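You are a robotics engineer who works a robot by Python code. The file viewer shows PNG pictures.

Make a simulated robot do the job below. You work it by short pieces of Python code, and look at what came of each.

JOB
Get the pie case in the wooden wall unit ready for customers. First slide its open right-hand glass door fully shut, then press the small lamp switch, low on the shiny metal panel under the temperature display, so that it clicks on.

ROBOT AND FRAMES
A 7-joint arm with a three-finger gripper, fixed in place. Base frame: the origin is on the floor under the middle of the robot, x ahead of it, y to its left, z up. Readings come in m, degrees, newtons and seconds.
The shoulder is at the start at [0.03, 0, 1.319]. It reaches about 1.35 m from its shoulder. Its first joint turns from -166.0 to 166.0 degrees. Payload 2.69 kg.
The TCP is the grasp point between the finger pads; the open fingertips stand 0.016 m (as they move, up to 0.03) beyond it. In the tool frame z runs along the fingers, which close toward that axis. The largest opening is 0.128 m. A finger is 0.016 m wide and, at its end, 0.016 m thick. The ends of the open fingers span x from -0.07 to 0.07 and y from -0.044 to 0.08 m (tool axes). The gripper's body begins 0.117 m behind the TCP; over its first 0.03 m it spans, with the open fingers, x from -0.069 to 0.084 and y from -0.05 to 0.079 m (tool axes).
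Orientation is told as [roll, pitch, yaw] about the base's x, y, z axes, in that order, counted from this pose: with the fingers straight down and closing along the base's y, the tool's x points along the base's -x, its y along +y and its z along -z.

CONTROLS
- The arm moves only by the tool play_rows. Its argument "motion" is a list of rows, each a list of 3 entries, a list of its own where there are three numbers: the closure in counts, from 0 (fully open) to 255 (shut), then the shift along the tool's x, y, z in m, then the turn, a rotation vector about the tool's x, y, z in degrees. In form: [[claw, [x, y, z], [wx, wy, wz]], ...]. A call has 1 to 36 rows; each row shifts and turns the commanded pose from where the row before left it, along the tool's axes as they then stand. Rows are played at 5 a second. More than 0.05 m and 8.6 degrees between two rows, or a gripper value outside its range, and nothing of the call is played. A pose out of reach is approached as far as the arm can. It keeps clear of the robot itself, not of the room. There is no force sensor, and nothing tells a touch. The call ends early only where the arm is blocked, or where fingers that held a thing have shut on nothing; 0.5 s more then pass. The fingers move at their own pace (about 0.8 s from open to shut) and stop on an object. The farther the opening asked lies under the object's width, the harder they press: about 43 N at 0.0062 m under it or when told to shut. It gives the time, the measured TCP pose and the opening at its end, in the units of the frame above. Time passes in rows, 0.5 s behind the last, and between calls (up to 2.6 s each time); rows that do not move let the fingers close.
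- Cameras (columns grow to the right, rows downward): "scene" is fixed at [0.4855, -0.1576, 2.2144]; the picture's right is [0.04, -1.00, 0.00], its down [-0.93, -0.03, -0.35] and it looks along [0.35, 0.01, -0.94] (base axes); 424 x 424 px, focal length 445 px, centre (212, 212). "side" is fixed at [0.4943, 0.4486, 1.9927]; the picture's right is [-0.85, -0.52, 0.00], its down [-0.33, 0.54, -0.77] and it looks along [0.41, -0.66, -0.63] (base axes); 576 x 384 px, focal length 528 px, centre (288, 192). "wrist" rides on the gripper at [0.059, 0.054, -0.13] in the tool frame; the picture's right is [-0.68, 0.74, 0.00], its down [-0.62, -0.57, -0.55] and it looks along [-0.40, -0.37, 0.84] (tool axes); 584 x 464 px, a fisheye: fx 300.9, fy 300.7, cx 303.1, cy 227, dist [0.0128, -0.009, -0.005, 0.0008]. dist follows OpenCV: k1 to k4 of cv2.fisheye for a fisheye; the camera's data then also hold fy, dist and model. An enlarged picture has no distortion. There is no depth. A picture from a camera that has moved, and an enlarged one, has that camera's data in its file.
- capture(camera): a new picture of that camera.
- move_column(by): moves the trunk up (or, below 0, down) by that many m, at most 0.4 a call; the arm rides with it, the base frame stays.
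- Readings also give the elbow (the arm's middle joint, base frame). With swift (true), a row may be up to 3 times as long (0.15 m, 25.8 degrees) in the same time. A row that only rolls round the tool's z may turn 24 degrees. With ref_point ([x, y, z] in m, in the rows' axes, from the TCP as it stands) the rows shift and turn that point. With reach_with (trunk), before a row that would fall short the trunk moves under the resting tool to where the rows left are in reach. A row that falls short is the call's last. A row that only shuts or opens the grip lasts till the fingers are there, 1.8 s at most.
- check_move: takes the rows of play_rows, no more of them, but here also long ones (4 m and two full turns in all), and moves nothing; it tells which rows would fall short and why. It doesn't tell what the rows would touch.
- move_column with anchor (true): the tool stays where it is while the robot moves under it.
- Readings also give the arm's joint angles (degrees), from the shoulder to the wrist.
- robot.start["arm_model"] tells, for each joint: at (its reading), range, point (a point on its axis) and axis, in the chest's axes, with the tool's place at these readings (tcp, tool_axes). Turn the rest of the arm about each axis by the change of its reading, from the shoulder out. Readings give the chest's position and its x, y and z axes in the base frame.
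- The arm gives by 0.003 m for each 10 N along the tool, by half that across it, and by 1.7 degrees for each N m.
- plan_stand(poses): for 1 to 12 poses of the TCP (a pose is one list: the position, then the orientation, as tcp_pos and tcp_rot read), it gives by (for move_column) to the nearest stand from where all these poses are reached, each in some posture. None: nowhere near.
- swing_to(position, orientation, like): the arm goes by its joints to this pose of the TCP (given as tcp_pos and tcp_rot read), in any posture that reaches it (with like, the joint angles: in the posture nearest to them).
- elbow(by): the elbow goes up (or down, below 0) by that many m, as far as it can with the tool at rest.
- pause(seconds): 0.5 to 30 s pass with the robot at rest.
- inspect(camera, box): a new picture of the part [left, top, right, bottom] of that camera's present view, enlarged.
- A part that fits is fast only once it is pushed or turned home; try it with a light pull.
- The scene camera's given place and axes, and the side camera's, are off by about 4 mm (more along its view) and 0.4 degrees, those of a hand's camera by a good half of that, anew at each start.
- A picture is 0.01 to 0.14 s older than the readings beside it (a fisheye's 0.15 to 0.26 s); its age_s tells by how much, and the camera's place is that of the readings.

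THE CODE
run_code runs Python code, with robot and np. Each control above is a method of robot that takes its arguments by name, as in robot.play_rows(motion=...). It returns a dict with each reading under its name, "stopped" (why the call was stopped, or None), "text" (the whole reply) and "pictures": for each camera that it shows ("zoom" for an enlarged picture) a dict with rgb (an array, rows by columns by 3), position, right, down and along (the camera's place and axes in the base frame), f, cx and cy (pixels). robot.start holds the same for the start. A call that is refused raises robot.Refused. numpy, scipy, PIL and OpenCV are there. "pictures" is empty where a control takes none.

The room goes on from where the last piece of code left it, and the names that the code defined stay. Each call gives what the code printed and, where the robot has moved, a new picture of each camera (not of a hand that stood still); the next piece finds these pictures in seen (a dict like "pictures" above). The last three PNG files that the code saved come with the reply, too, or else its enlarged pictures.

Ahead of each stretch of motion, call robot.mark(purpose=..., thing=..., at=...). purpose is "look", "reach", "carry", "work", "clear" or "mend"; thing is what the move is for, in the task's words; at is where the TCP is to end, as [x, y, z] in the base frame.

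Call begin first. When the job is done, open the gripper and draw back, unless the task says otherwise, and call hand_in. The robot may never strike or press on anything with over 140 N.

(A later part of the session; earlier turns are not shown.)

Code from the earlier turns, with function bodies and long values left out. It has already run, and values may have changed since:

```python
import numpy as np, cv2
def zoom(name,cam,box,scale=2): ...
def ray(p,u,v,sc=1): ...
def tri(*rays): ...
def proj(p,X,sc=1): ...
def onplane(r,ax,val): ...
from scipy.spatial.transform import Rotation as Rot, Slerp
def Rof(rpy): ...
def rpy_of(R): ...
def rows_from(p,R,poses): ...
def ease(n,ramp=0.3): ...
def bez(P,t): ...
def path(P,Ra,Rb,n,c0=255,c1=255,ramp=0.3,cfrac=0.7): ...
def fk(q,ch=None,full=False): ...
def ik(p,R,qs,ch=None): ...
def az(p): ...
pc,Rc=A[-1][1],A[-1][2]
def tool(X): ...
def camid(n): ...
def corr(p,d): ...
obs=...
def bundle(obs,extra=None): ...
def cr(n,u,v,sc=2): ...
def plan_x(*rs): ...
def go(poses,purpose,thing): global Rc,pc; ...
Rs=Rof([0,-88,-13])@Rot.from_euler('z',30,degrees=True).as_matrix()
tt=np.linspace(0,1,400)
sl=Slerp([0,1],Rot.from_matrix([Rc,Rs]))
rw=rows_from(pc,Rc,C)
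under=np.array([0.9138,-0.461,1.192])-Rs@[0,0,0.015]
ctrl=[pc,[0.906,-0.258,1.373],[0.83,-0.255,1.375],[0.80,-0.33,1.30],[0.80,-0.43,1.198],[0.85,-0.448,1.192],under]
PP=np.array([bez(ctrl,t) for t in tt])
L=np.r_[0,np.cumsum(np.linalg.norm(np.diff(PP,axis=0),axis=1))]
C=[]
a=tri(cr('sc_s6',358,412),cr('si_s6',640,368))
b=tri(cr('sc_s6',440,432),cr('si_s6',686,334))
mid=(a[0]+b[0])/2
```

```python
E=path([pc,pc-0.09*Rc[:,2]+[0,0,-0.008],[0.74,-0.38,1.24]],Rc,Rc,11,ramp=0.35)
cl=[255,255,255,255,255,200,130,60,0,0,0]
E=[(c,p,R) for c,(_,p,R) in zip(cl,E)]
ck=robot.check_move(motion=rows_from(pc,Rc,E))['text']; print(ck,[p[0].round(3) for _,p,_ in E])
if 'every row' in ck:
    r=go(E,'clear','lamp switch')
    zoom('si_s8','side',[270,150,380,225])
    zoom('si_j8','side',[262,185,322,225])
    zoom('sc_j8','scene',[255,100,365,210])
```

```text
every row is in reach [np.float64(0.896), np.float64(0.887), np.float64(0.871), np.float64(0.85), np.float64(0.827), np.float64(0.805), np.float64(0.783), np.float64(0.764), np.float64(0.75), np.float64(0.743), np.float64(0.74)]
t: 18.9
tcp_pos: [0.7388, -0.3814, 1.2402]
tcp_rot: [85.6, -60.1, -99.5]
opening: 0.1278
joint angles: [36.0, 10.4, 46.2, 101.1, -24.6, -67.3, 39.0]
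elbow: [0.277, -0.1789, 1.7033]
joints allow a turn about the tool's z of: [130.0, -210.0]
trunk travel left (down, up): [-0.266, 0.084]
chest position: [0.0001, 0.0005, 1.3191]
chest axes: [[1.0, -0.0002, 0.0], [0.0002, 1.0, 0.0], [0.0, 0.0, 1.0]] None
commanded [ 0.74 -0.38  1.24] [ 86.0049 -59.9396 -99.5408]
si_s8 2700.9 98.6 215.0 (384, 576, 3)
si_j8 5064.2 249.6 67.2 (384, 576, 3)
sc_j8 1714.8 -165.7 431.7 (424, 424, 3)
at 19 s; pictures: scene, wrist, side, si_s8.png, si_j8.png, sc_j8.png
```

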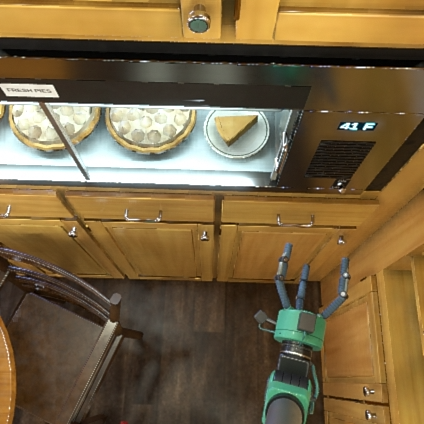

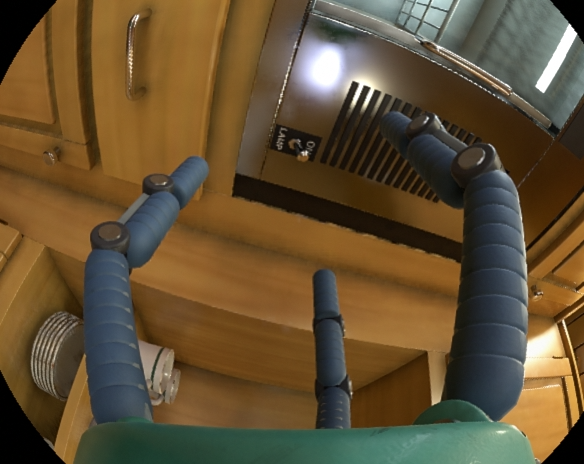

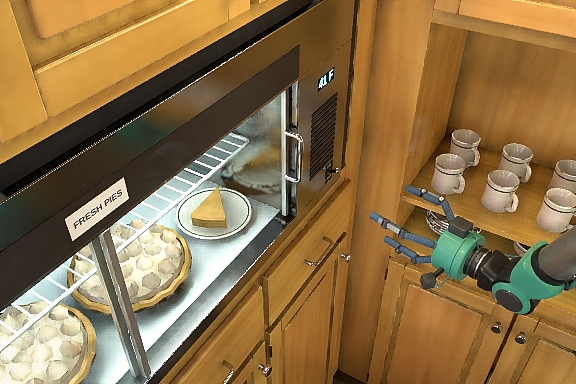

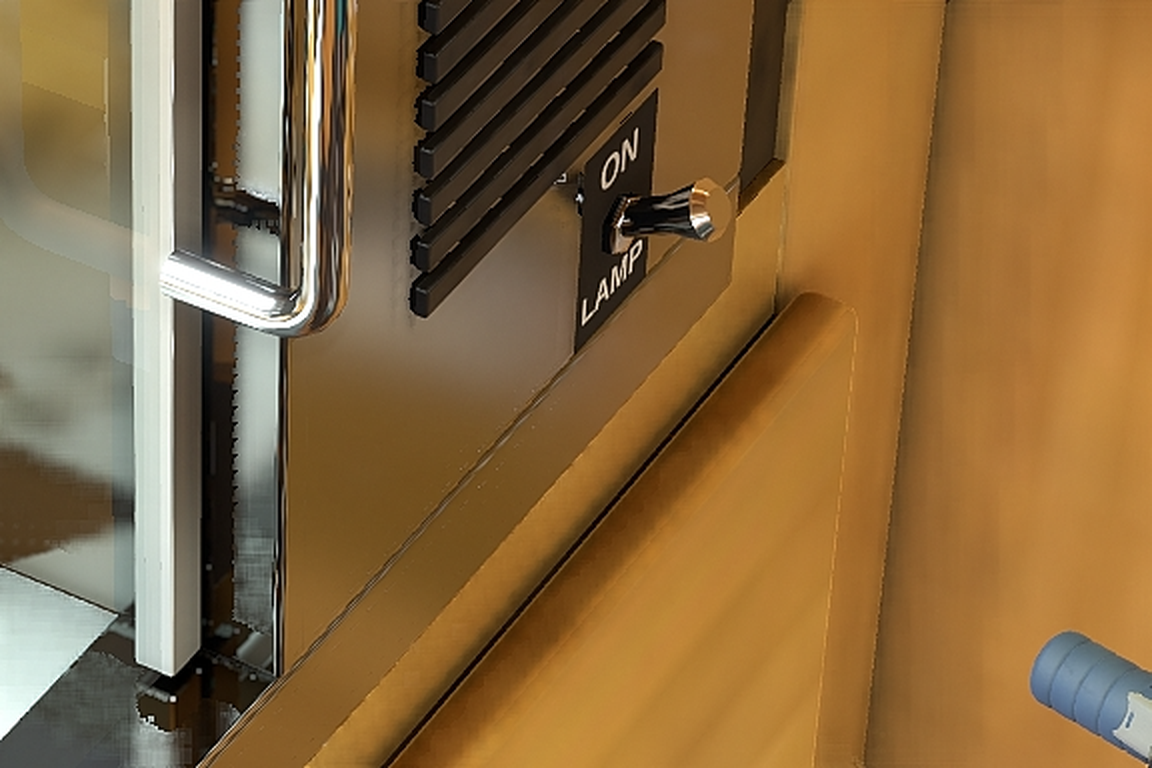

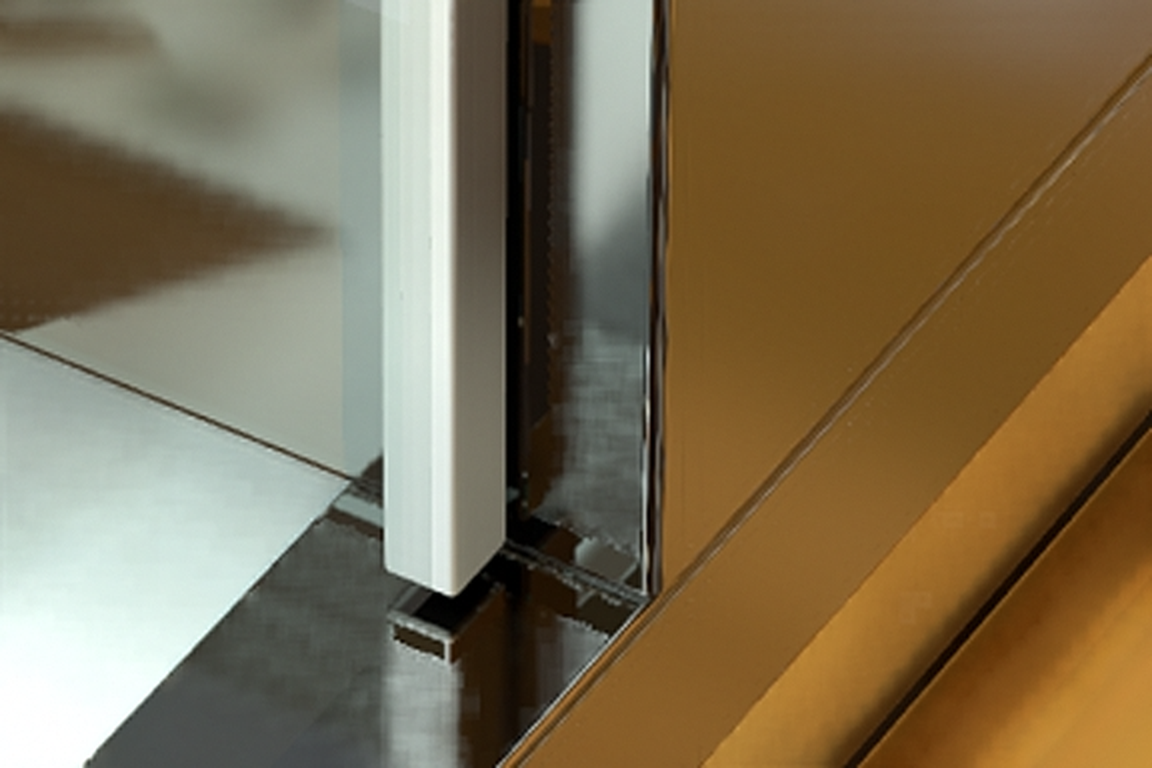

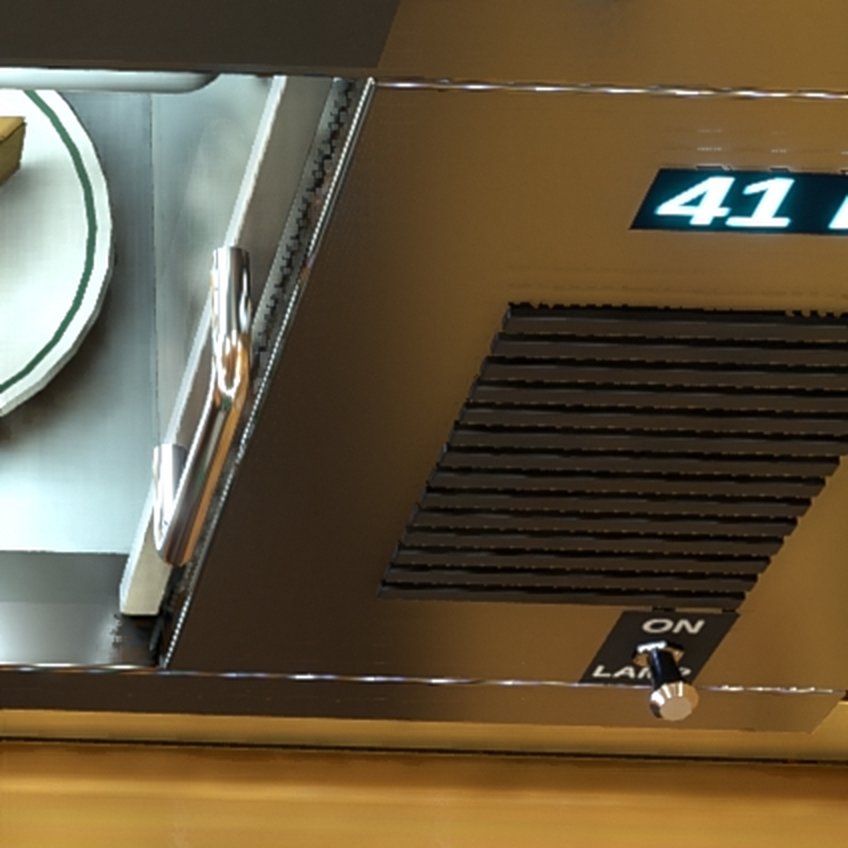

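Request:
hand_in()

```text
Handed in.
```

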